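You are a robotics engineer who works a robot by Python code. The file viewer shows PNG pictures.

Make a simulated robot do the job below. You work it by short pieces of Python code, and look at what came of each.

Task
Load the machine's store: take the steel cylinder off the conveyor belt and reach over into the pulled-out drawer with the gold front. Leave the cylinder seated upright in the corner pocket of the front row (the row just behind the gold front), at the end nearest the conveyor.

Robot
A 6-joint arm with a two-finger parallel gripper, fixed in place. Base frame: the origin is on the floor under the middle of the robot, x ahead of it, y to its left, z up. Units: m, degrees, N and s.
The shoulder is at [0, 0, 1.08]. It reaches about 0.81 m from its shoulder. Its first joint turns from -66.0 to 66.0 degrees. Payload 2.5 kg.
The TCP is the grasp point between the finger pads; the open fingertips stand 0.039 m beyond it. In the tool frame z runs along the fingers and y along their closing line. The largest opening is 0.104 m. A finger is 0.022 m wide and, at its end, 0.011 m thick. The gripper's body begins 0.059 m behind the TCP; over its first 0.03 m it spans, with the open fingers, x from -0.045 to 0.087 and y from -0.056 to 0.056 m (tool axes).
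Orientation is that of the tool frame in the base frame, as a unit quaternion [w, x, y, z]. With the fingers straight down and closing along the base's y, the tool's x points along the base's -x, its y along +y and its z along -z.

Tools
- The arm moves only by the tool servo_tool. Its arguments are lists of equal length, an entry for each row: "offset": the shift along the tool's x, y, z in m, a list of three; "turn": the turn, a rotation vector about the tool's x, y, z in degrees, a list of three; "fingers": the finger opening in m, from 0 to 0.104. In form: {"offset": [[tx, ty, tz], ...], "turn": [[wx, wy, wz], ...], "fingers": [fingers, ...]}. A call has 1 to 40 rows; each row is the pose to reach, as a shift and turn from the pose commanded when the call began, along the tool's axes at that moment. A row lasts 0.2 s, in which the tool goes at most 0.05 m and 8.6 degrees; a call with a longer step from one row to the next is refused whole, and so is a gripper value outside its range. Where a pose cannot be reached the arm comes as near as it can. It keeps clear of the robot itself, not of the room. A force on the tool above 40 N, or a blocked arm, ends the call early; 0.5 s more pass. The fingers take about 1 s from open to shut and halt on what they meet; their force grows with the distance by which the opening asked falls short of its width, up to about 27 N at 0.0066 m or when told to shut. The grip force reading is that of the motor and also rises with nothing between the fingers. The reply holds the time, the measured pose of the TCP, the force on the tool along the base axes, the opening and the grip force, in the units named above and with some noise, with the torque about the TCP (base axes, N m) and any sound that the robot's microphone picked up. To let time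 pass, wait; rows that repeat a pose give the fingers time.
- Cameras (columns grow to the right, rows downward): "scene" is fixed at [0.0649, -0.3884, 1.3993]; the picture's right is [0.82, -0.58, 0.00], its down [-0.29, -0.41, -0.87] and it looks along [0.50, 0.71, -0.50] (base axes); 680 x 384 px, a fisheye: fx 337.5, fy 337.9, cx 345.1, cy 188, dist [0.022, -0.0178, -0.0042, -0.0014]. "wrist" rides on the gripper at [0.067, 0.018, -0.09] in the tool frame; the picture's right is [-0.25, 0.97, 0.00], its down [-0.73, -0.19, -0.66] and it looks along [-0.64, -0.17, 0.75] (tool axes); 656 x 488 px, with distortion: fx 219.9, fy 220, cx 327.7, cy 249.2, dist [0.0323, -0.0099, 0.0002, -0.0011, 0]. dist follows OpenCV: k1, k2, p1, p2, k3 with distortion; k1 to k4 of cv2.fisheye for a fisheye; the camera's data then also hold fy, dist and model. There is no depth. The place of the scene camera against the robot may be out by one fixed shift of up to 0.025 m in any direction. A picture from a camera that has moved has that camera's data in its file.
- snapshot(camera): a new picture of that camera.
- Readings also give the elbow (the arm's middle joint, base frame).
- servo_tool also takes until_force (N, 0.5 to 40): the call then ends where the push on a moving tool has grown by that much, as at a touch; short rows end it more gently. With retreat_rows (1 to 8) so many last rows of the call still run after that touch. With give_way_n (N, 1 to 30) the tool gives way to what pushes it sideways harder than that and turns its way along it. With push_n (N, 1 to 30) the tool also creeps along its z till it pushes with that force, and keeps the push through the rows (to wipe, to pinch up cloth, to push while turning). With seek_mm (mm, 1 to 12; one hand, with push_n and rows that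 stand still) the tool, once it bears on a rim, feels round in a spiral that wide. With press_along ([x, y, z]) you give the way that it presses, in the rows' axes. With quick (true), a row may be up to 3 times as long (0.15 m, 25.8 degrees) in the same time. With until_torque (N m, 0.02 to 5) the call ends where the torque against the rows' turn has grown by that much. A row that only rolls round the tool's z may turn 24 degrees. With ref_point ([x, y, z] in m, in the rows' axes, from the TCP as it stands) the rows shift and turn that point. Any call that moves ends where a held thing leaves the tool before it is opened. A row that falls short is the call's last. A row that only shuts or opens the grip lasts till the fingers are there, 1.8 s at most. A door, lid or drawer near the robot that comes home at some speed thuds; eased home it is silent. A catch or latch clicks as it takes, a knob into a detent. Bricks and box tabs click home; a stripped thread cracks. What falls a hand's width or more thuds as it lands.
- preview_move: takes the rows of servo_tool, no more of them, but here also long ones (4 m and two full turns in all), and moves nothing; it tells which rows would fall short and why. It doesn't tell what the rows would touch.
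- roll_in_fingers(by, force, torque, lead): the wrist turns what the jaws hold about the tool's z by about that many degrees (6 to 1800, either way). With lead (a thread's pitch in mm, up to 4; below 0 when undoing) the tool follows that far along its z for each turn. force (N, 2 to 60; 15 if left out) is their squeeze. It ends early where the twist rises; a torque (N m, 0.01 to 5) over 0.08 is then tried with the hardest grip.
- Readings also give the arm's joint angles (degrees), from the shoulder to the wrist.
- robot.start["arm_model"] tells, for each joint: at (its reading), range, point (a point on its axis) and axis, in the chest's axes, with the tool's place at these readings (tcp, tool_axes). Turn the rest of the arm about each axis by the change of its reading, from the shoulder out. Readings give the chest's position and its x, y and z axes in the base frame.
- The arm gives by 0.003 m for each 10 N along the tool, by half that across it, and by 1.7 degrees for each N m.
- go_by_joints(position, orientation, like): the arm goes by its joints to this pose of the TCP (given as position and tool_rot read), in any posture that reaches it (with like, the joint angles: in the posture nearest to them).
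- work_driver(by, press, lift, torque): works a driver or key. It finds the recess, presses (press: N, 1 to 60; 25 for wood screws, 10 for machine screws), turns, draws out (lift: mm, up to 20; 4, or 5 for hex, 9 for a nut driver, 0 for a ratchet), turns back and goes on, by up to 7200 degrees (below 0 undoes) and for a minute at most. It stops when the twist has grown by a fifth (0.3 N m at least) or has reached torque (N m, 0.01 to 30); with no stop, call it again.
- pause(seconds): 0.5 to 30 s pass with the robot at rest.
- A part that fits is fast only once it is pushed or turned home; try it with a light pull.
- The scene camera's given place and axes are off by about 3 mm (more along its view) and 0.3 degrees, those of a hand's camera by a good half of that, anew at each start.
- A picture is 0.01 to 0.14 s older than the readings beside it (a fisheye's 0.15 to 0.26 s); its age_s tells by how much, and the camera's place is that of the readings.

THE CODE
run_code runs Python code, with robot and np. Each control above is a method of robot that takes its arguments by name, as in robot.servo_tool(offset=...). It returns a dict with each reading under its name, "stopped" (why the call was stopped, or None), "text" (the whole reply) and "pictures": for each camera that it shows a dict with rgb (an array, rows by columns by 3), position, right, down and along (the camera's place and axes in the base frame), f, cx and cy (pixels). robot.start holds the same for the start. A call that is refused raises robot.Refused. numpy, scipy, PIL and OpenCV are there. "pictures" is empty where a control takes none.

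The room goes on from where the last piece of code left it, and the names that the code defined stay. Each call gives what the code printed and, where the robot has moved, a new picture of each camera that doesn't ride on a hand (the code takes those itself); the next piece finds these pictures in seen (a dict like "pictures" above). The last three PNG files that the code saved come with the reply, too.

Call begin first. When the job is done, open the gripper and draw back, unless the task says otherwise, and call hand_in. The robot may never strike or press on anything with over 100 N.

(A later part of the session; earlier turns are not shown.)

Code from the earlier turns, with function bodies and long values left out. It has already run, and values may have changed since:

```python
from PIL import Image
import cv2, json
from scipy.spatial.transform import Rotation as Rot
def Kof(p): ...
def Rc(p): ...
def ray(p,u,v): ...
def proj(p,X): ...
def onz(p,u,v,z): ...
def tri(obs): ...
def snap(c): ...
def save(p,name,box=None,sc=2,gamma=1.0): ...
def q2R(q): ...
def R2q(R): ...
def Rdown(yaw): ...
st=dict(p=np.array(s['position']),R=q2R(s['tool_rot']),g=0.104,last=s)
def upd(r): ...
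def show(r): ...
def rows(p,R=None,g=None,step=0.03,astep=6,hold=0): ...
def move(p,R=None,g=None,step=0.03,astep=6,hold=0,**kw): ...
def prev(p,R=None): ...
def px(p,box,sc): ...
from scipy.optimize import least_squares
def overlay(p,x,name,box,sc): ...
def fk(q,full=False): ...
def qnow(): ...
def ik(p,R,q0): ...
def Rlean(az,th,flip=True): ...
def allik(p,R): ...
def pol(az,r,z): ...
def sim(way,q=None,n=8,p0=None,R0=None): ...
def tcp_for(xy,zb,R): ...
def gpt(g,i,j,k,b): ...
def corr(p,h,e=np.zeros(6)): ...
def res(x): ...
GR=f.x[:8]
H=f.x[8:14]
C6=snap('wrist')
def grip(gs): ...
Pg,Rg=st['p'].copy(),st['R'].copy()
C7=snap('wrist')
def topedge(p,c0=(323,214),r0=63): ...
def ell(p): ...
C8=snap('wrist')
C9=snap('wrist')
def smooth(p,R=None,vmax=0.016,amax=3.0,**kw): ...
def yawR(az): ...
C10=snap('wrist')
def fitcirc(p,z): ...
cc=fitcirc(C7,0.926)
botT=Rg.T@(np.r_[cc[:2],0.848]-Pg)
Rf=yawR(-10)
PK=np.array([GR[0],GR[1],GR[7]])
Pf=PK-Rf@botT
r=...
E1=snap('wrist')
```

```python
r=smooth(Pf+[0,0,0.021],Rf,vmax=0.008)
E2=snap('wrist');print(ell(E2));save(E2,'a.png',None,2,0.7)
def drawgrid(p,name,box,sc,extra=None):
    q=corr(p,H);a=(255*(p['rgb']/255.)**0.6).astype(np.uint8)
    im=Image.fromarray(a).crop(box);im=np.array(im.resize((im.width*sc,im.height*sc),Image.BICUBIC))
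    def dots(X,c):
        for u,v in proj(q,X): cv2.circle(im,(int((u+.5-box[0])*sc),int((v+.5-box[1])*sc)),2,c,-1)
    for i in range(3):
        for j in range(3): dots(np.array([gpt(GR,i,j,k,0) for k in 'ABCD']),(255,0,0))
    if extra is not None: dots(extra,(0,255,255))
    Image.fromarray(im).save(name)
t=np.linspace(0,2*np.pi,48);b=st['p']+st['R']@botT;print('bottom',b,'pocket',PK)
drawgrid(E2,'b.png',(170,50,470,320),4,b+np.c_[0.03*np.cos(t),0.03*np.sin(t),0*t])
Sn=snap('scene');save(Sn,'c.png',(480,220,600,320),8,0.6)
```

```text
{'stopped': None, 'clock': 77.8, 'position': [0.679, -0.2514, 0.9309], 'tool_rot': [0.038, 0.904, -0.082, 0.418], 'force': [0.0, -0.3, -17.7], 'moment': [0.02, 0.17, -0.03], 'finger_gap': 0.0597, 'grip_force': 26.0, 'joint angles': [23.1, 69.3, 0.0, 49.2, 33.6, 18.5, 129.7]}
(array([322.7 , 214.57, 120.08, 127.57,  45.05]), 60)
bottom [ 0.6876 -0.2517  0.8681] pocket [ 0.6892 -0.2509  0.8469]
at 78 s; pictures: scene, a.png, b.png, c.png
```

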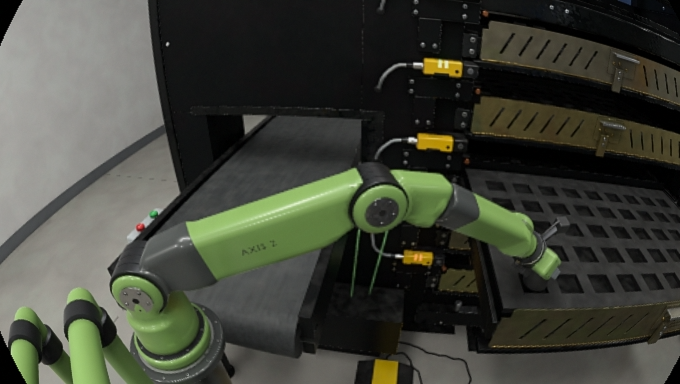

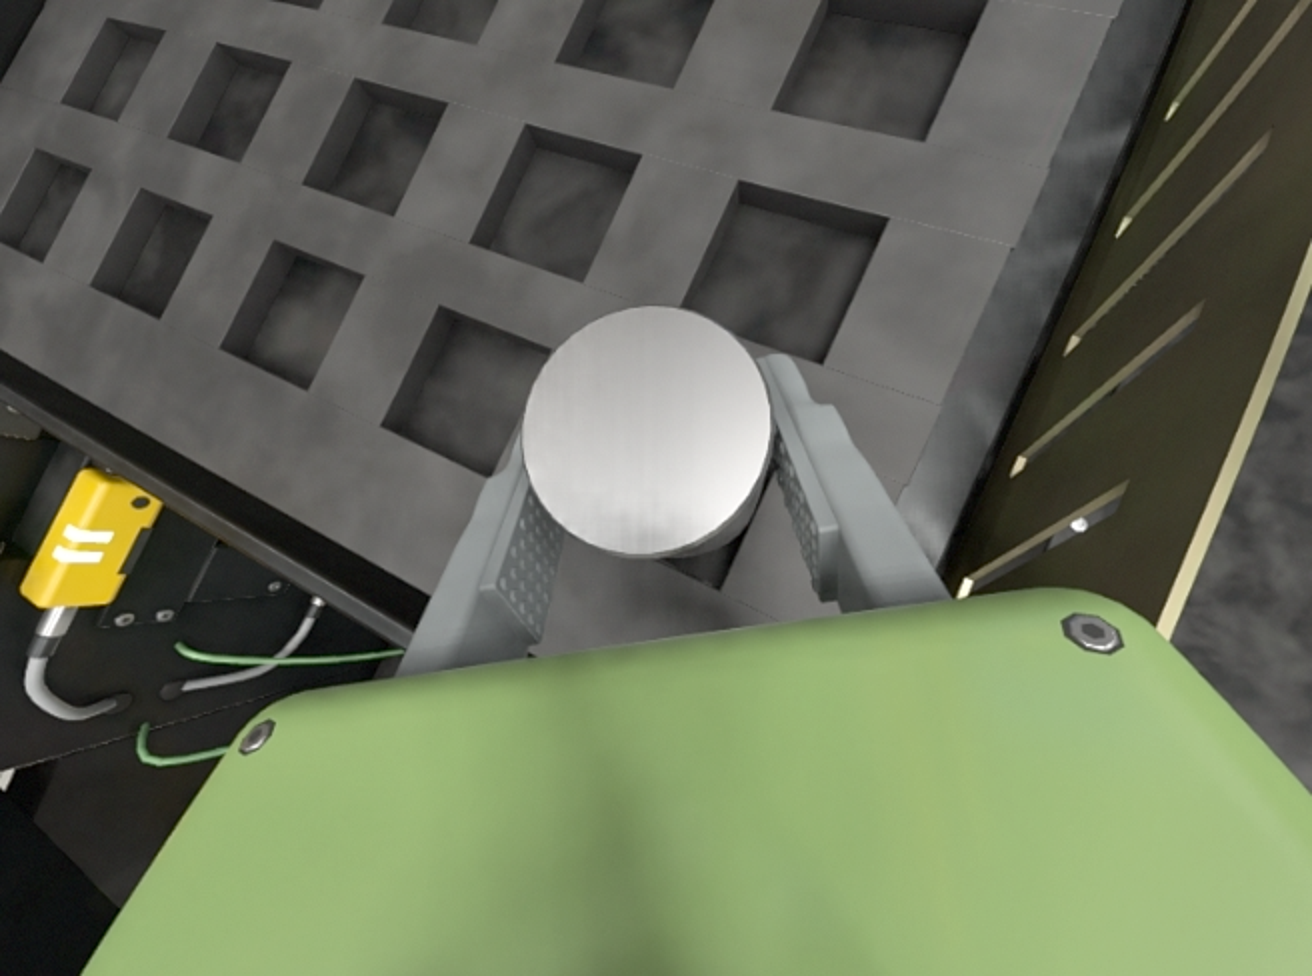

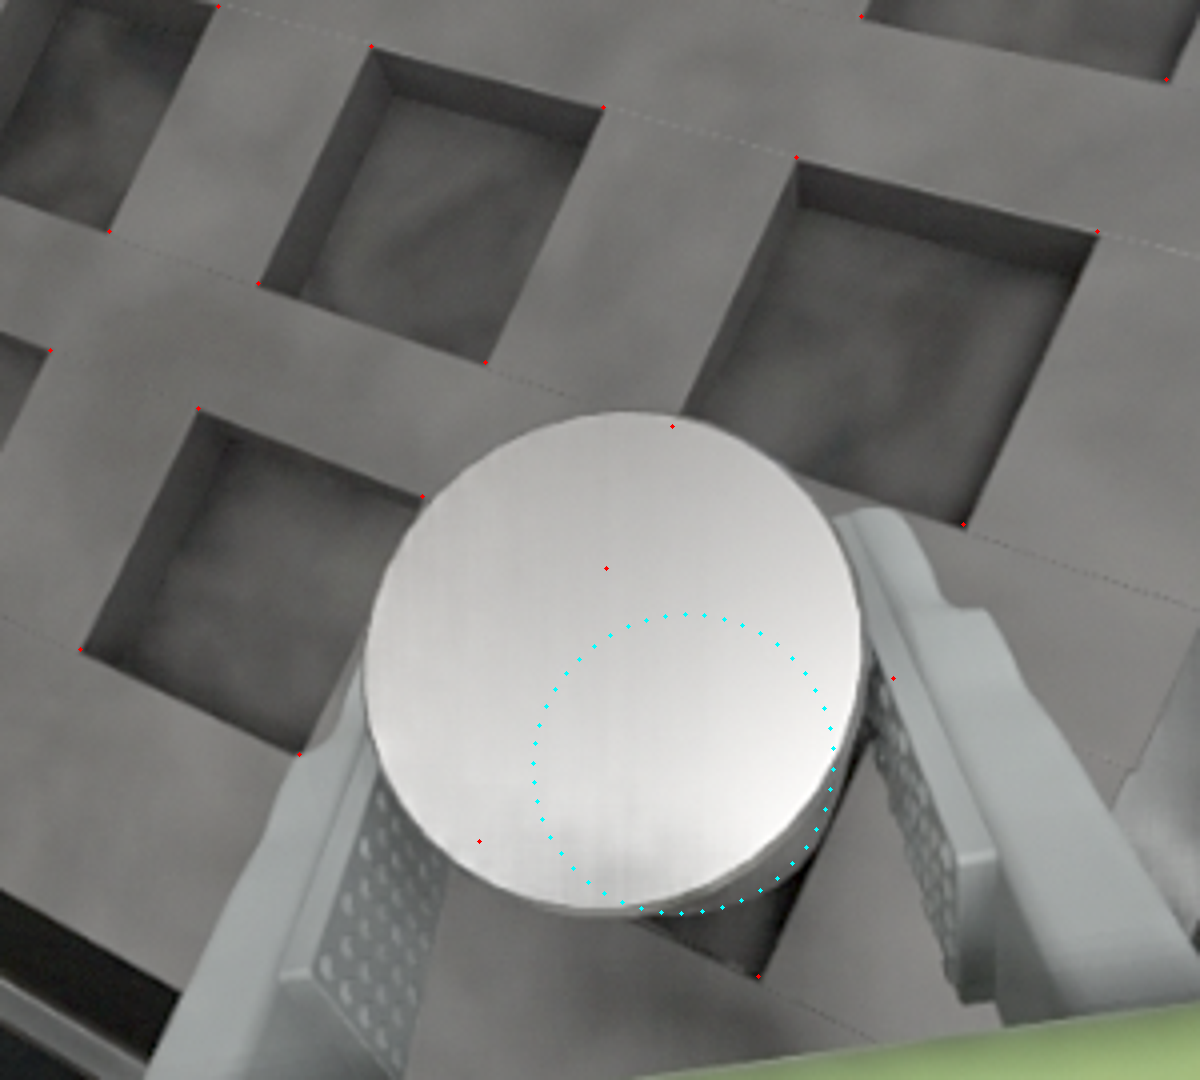

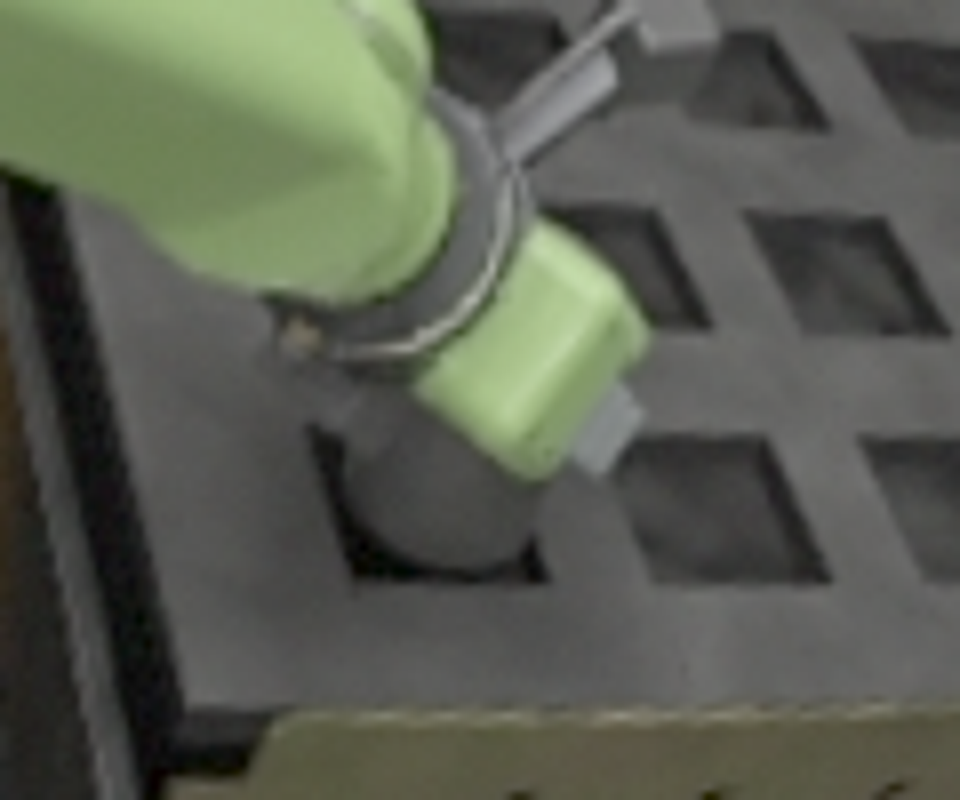

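```python
def foot(): return st['p']+st['R']@botT
move(st['p']+np.r_[PK[:2]-foot()[:2],-0.005],step=0.002,hold=2)
print(foot(),PK)
```

```text
{'stopped': None, 'clock': 79.6, 'position': [0.6815, -0.2515, 0.924], 'tool_rot': [0.037, 0.905, -0.081, 0.417], 'force': [0.0, -0.2, -16.9], 'moment': [0.03, 0.18, 0.0], 'finger_gap': 0.0597, 'grip_force': 26.1, 'joint angles': [23.0, 70.4, 0.0, 48.0, 32.8, 18.7, 130.5]}
[ 0.6899 -0.2517  0.8612] [ 0.6892 -0.2509  0.8469]
at 80 s; pictures: scene
```

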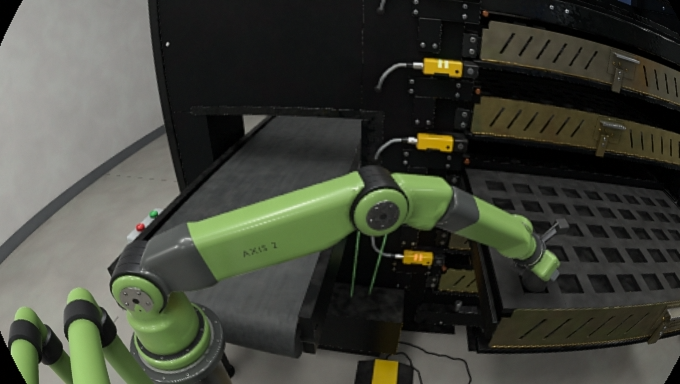

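```python
r=move(st['p']+[-0.0003,0.0005,-0.020],step=0.001,until_force=10)
print(r['text'])
r=robot.pause(seconds=0.6);upd(r);show(r);print(foot(),PK)
E3=snap('wrist');print(ell(E3));b=foot()
drawgrid(E3,'b.png',(170,50,470,320),4,b+np.c_[0.03*np.cos(t),0.03*np.sin(t),0*t])
Sn=snap('scene');save(Sn,'c.png',(480,220,600,320),8,0.6)
```

```text
{'stopped': "stopped in row 21: the force on the tool changed by as much as was asked; the commanded pose now lies on the row's line, as far along as the tool got", 'clock': 84.5, 'position': [0.6808, -0.251, 0.9119], 'tool_rot': [0.037, 0.904, -0.081, 0.417], 'force': [-1.6, 0.3, -11.6], 'moment': [-0.03, 0.23, -0.02], 'finger_gap': 0.0597, 'grip_force': 25.9, 'joint angles': [23.0, 71.5, 0.0, 48.5, 37.2, 17.2, 126.8]}
clock: 84.5
position: [0.6808, -0.251, 0.9119]
tool_rot: [0.037, 0.904, -0.081, 0.417]
force: [-1.6, 0.3, -11.6]
moment: [-0.03, 0.23, -0.02]
finger_gap: 0.0597
grip_force: 25.9
joint angles: [23.0, 71.5, 0.0, 48.5, 37.2, 17.2, 126.8]
elbow: [0.2965, -0.1273, 1.1586]
joints allow a turn about the tool's z of: [40.0, -300.0]
chest position: [0.0005, -0.0012, 1.0801]
chest axes: [[1.0, 0.0, -0.0002], [0.0, 1.0, 0.0001], [0.0002, -0.0001, 1.0]]
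stopped in row 21: the force on the tool changed by as much as was asked; the commanded pose now lies on the row's line, as far along as the tool got
{'stopped': None, 'clock': 85.1, 'position': [0.6812, -0.251, 0.9119], 'tool_rot': [0.037, 0.904, -0.08, 0.417], 'force': [-0.8, 0.7, -12.5], 'moment': [0.04, 0.18, 0.0], 'finger_gap': 0.0597, 'grip_force': 25.4, 'joint angles': [23.0, 71.6, 0.0, 48.3, 36.9, 17.2, 127.0]}
[ 0.6897 -0.2512  0.8491] [ 0.6892 -0.2509  0.8469]
(array([322.7 , 214.42, 119.76, 127.43,  46.47]), 60)
at 85 s; pictures: scene, b.png, c.png
```

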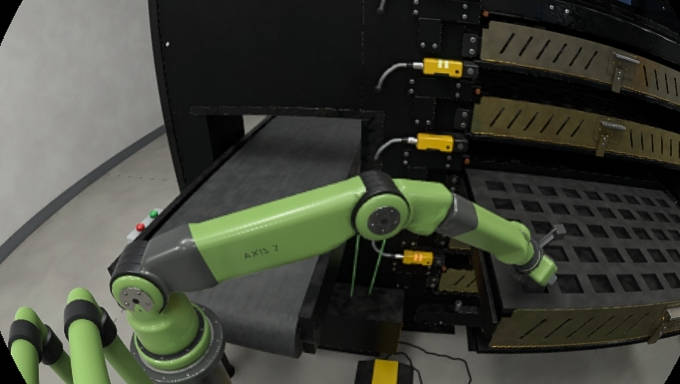

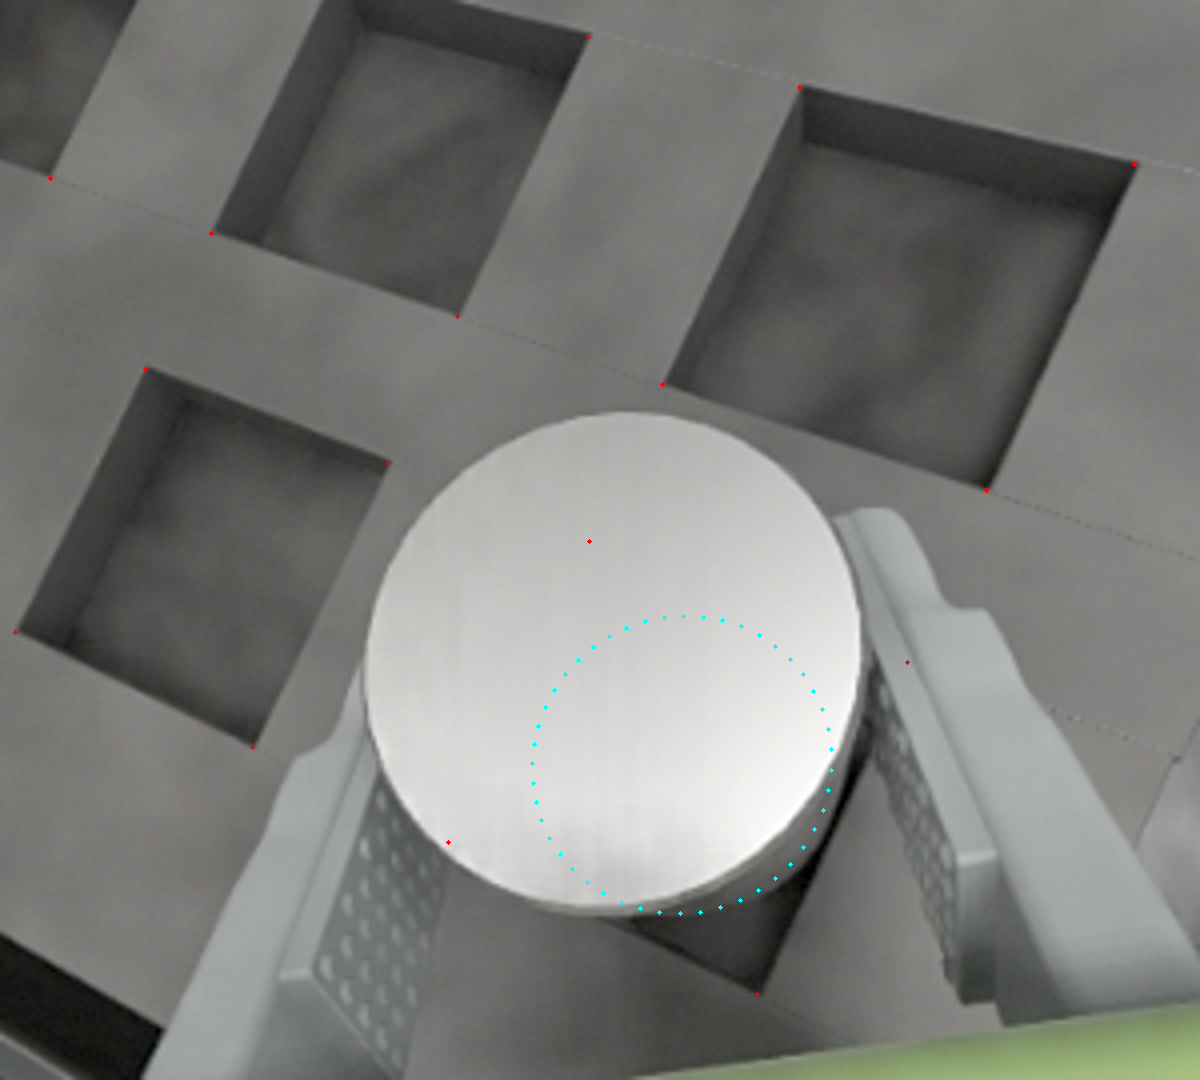

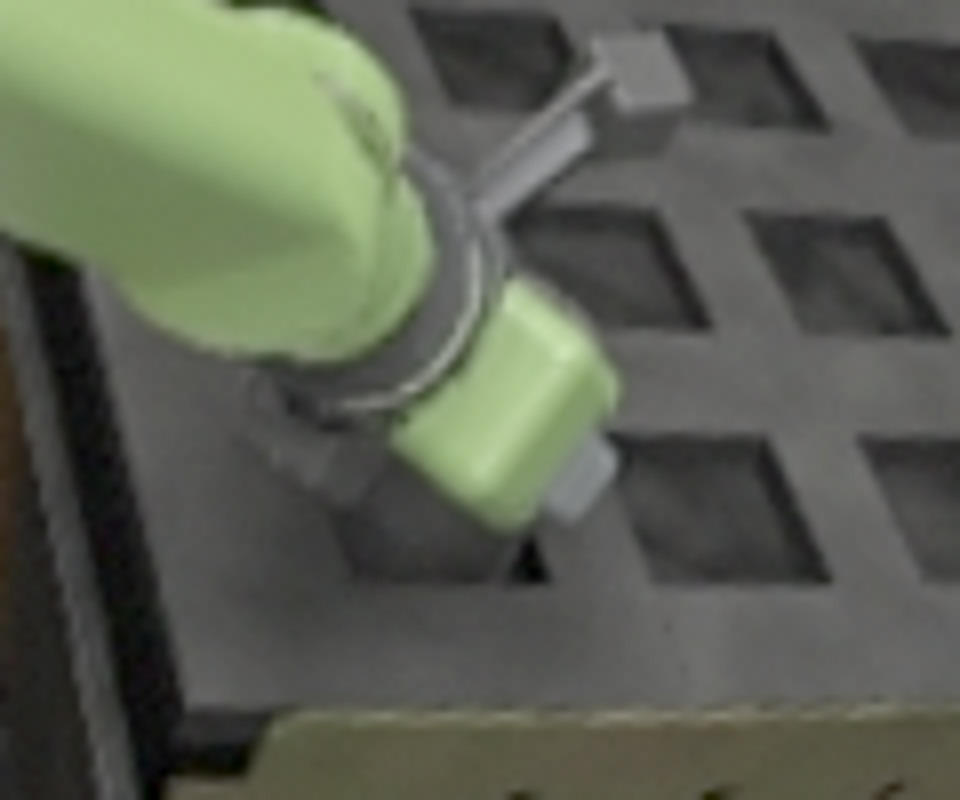

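```python
for i in range(5):
    move(st['p']+[0,0,-0.001],step=0.0005,hold=2)
    r=robot.pause(seconds=0.5);upd(r);print(r['force'],r['moment'],foot())
    if r['force'][2]>-2.5: break
```

```text
{'stopped': None, 'clock': 86.2, 'position': [0.6805, -0.2496, 0.9122], 'tool_rot': [0.036, 0.904, -0.08, 0.418], 'force': [2.0, -0.9, -11.5], 'moment': [0.04, 0.19, 0.02], 'finger_gap': 0.0597, 'grip_force': 26.3, 'joint angles': [23.0, 71.7, 0.0, 48.1, 36.9, 17.2, 127.1]}
[2.5, -0.6, -10.4] [0.06, 0.17, 0.0] [ 0.6891 -0.2497  0.8494]
{'stopped': None, 'clock': 87.8, 'position': [0.6807, -0.2497, 0.9122], 'tool_rot': [0.036, 0.904, -0.08, 0.418], 'force': [-1.1, 0.9, -6.8], 'moment': [0.09, 0.09, 0.08], 'finger_gap': 0.0597, 'grip_force': 25.6, 'joint angles': [23.0, 71.8, 0.0, 47.9, 36.6, 17.3, 127.4]}
[-0.5, 2.2, -6.4] [0.05, 0.22, -0.11] [ 0.6893 -0.2498  0.8494]
{'stopped': None, 'clock': 89.4, 'position': [0.6806, -0.2497, 0.9122], 'tool_rot': [0.038, 0.904, -0.082, 0.417], 'force': [2.5, 1.0, -5.5], 'moment': [0.05, 0.23, -0.02], 'finger_gap': 0.0597, 'grip_force': 25.0, 'joint angles': [23.0, 71.7, 0.0, 48.1, 37.0, 17.2, 127.1]}
[2.3, 0.5, -5.8] [0.07, 0.2, 0.01] [ 0.6891 -0.25    0.8494]
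{'stopped': None, 'clock': 91.0, 'position': [0.6806, -0.2497, 0.9122], 'tool_rot': [0.037, 0.904, -0.081, 0.419], 'force': [2.7, 1.6, -3.9], 'moment': [0.05, 0.24, 0.02], 'finger_gap': 0.0597, 'grip_force': 25.9, 'joint angles': [23.0, 71.7, 0.0, 48.1, 37.2, 17.1, 126.8]}
[2.6, 1.1, -4.9] [0.06, 0.25, 0.05] [ 0.6893 -0.2499  0.8494]
{'stopped': None, 'clock': 92.6, 'position': [0.6806, -0.2497, 0.9121], 'tool_rot': [0.038, 0.903, -0.082, 0.419], 'force': [2.5, 0.3, 0.9], 'moment': [-0.04, 0.07, -0.02], 'finger_gap': 0.0597, 'grip_force': 25.7, 'joint angles': [23.0, 71.7, 0.0, 48.2, 37.9, 16.9, 126.2]}
[2.1, 0.9, 2.0] [0.08, 0.02, 0.1] [ 0.6894 -0.25    0.8493]
at 93 s; pictures: scene
```

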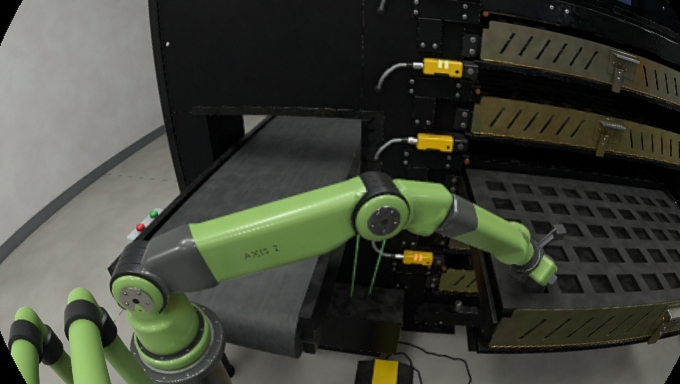

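```python
grip([0.056,0.060,0.064,0.070,0.08,0.092,0.104,0.104])
E4=snap('wrist');save(E4,'a.png',None,2,0.7);print(ell(E4))
for z in (0.923,0.925,0.927):print(z,fitcirc(E4,z))
```

```text
{'stopped': None, 'clock': 97.7, 'position': [0.6789, -0.2497, 0.9092], 'tool_rot': [0.036, 0.904, -0.082, 0.418], 'force': [0.3, -0.5, -0.3], 'moment': [-0.01, -0.01, 0.02], 'finger_gap': 0.1036, 'grip_force': 0.0, 'joint angles': [23.0, 71.5, 0.0, 49.3, 39.7, 16.4, 124.7]}
(array([321.67, 213.42, 122.74, 130.93,  45.99]), 60)
0.923 [ 0.6877 -0.2503  0.03  ]
0.925 [ 0.687  -0.2505  0.0294]
0.927 [ 0.6862 -0.2507  0.0287]
at 98 s; pictures: scene, a.png
```

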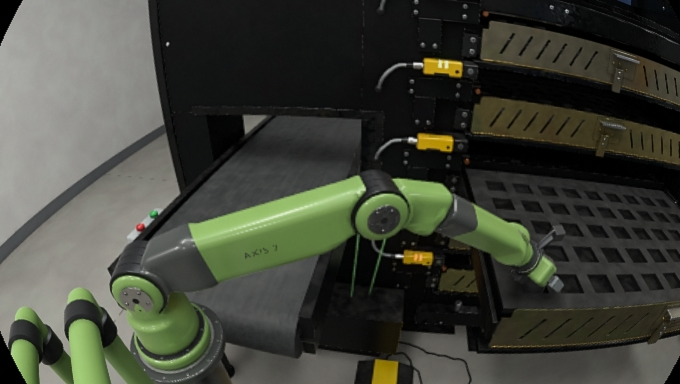

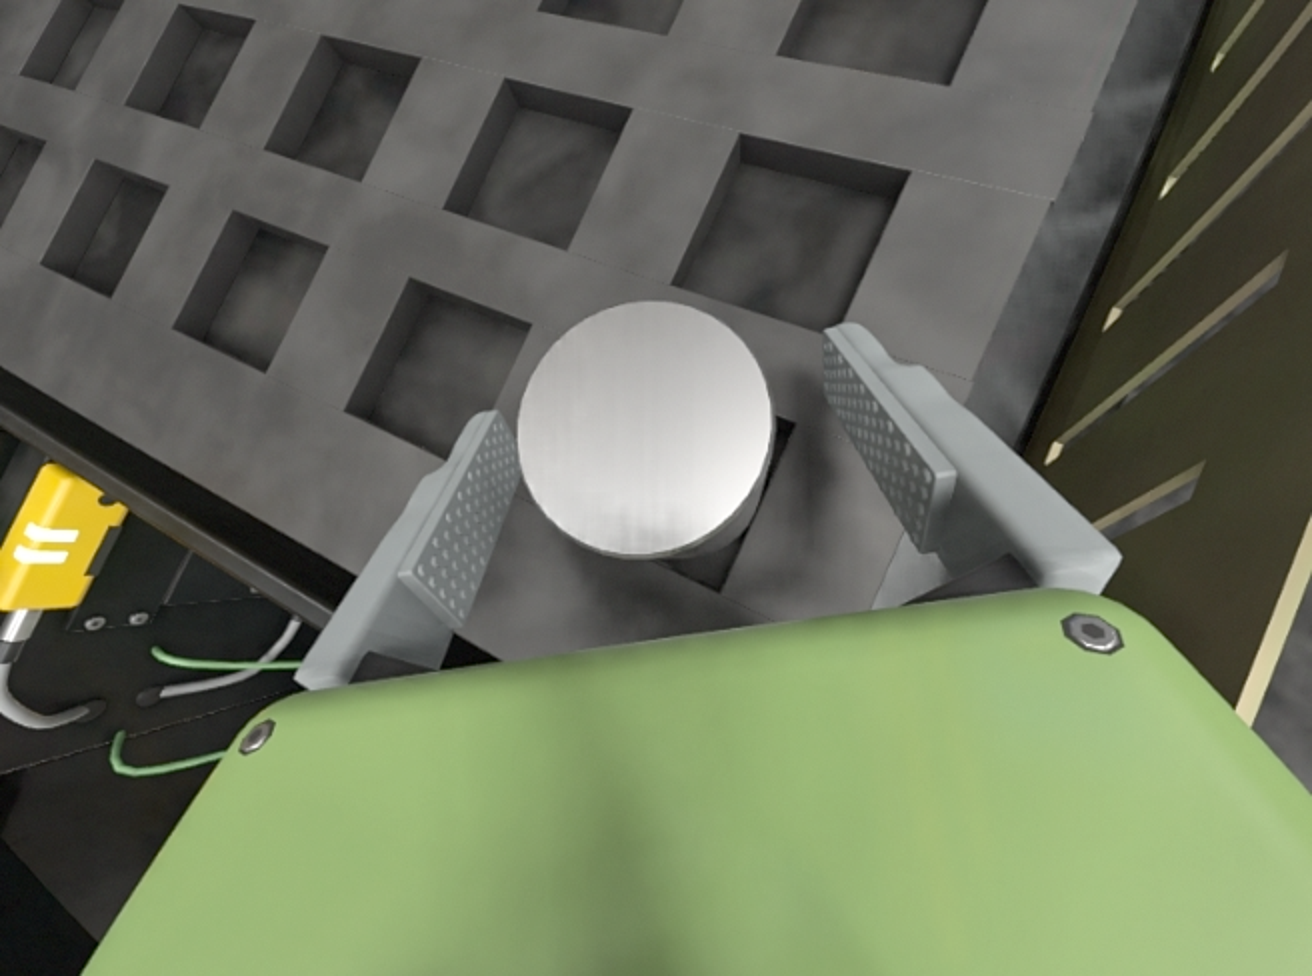

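```python
r=smooth(st['p']+[-0.005,0,0.085],vmax=0.012);assert not r['stopped']
r=smooth(pol(-18,0.60,1.03),yawR(-2));assert not r['stopped']
E5=snap('wrist');save(E5,'a.png',None,2,0.7)
r=smooth(pol(5,0.54,1.06),yawR(22));assert not r['stopped']
robot.pause(seconds=1.0)
Sn=snap('scene');save(Sn,'c.png',(470,210,610,330),7,0.6)
q=corr(E5,H);u,v=proj(q,[0.688,-0.2505,0.89])[0];box=(int(u-70),int(v-70),int(u+70),int(v+70))
overlay(q,[0.6877,-0.2503,0.9245,0.8586,0.03],'b.png',box,7)
```

```text
{'stopped': None, 'clock': 100.4, 'position': [0.6753, -0.2505, 0.9893], 'tool_rot': [0.036, 0.904, -0.082, 0.418], 'force': [0.0, -0.3, -0.4], 'moment': [-0.02, 0.0, 0.02], 'finger_gap': 0.1036, 'grip_force': 0.1, 'joint angles': [23.2, 62.9, 0.0, 50.4, 23.6, 23.6, 137.7]}
{'stopped': None, 'clock': 103.5, 'position': [0.5715, -0.1844, 1.0299], 'tool_rot': [0.009, 0.907, -0.018, 0.421], 'force': [-0.2, 0.2, -0.7], 'moment': [0.01, 0.03, 0.02], 'finger_gap': 0.1036, 'grip_force': 0.0, 'joint angles': [23.4, 38.6, 0.0, 92.4, 81.2, 18.5, 75.5]}
{'stopped': None, 'clock': 108.6, 'position': [0.5361, 0.0458, 1.0586], 'tool_rot': [-0.077, 0.891, 0.17, 0.414], 'force': [0.4, -0.1, -0.5], 'moment': [-0.02, -0.01, 0.05], 'finger_gap': 0.1036, 'grip_force': 0.0, 'joint angles': [1.7, 27.1, 0.0, 106.6, 88.2, 20.3, 65.6]}
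at 110 s; pictures: scene, a.png, c.png, b.png
```

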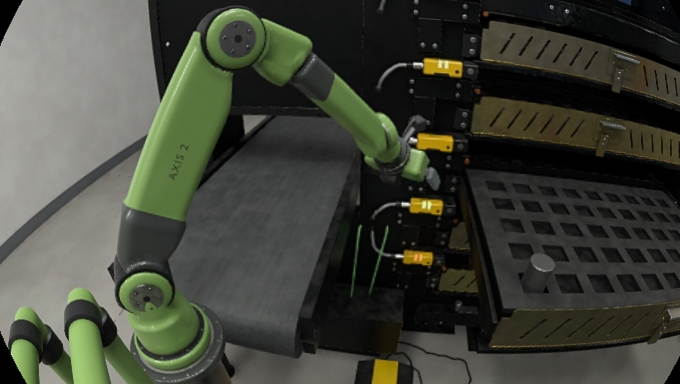

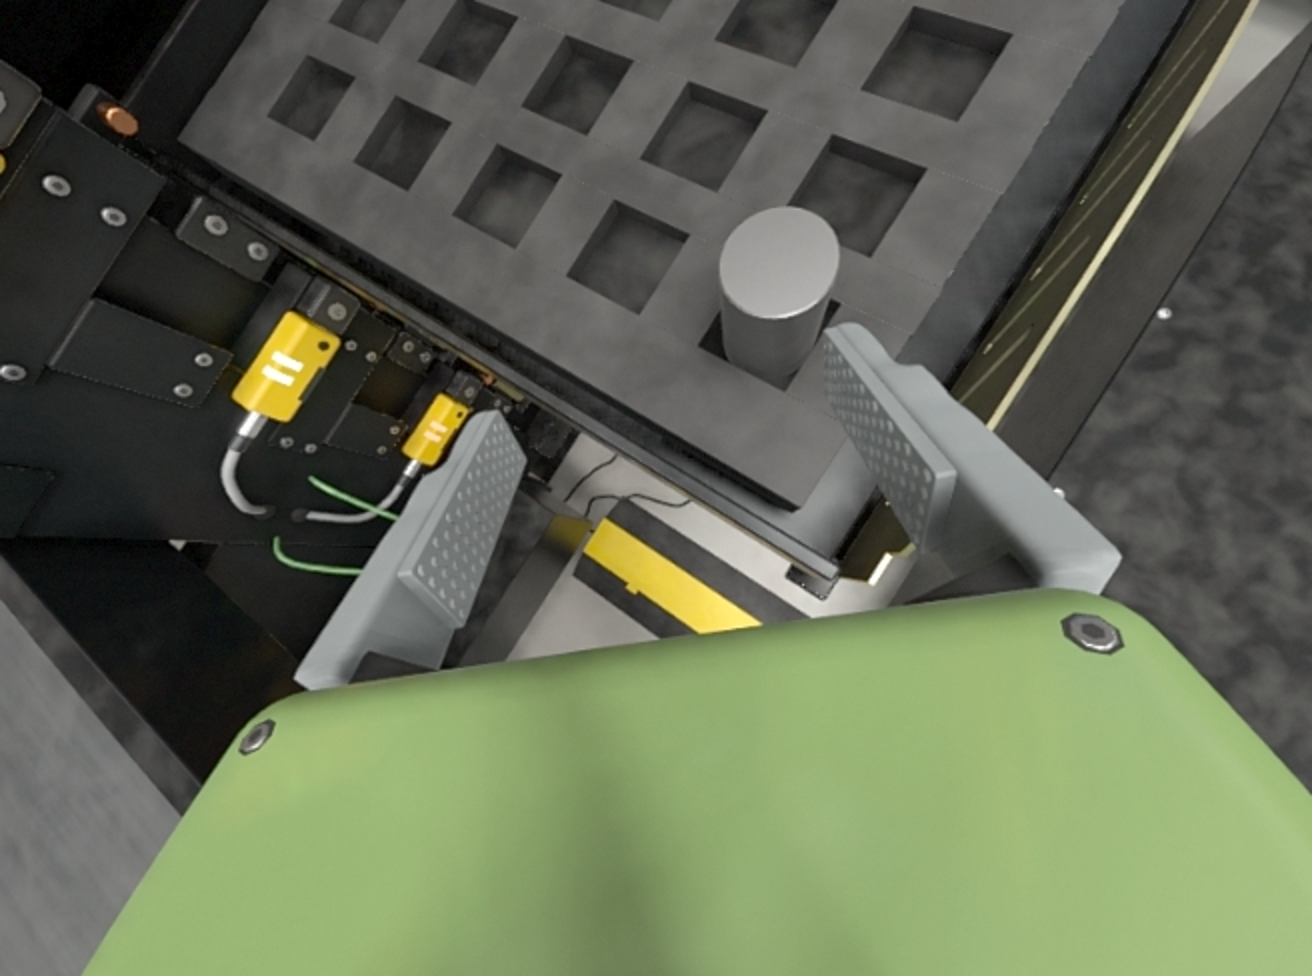

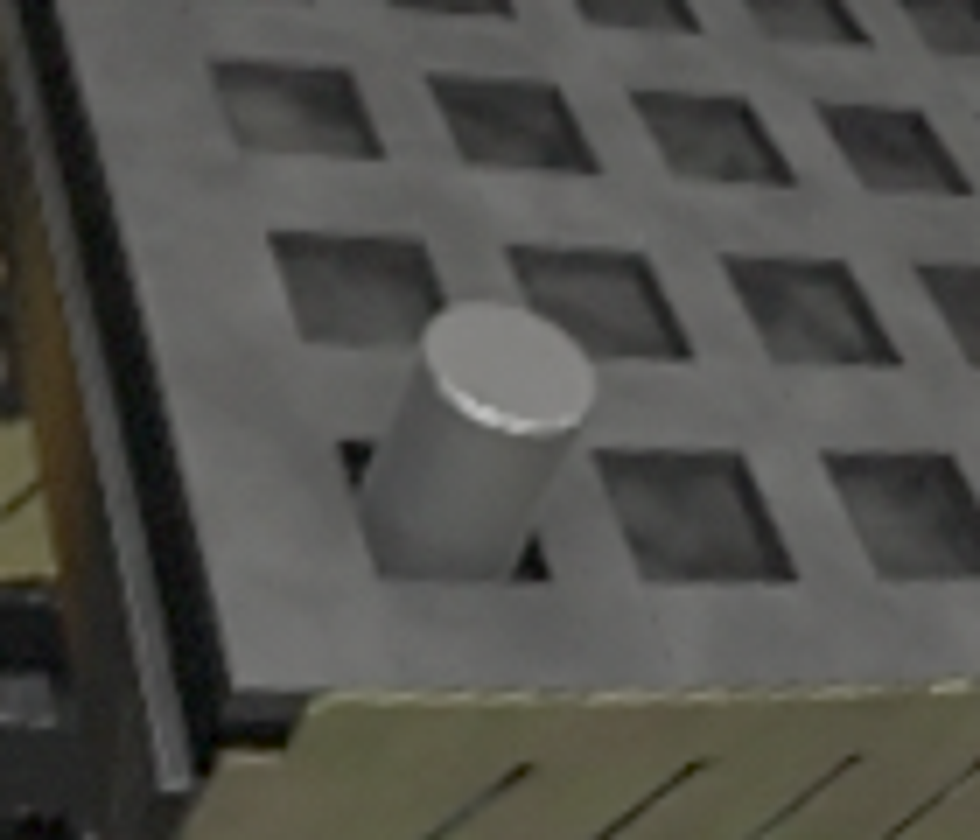

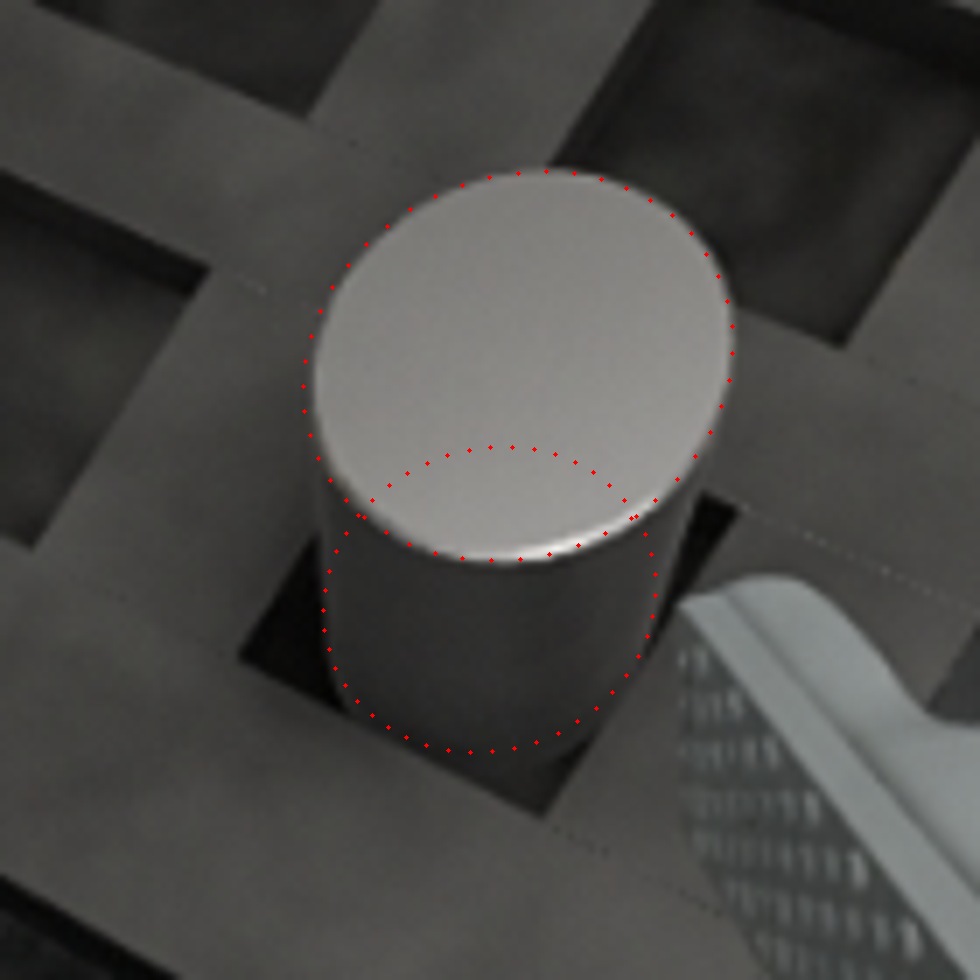

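Request:
hand_in()

```text
Handed in.
```

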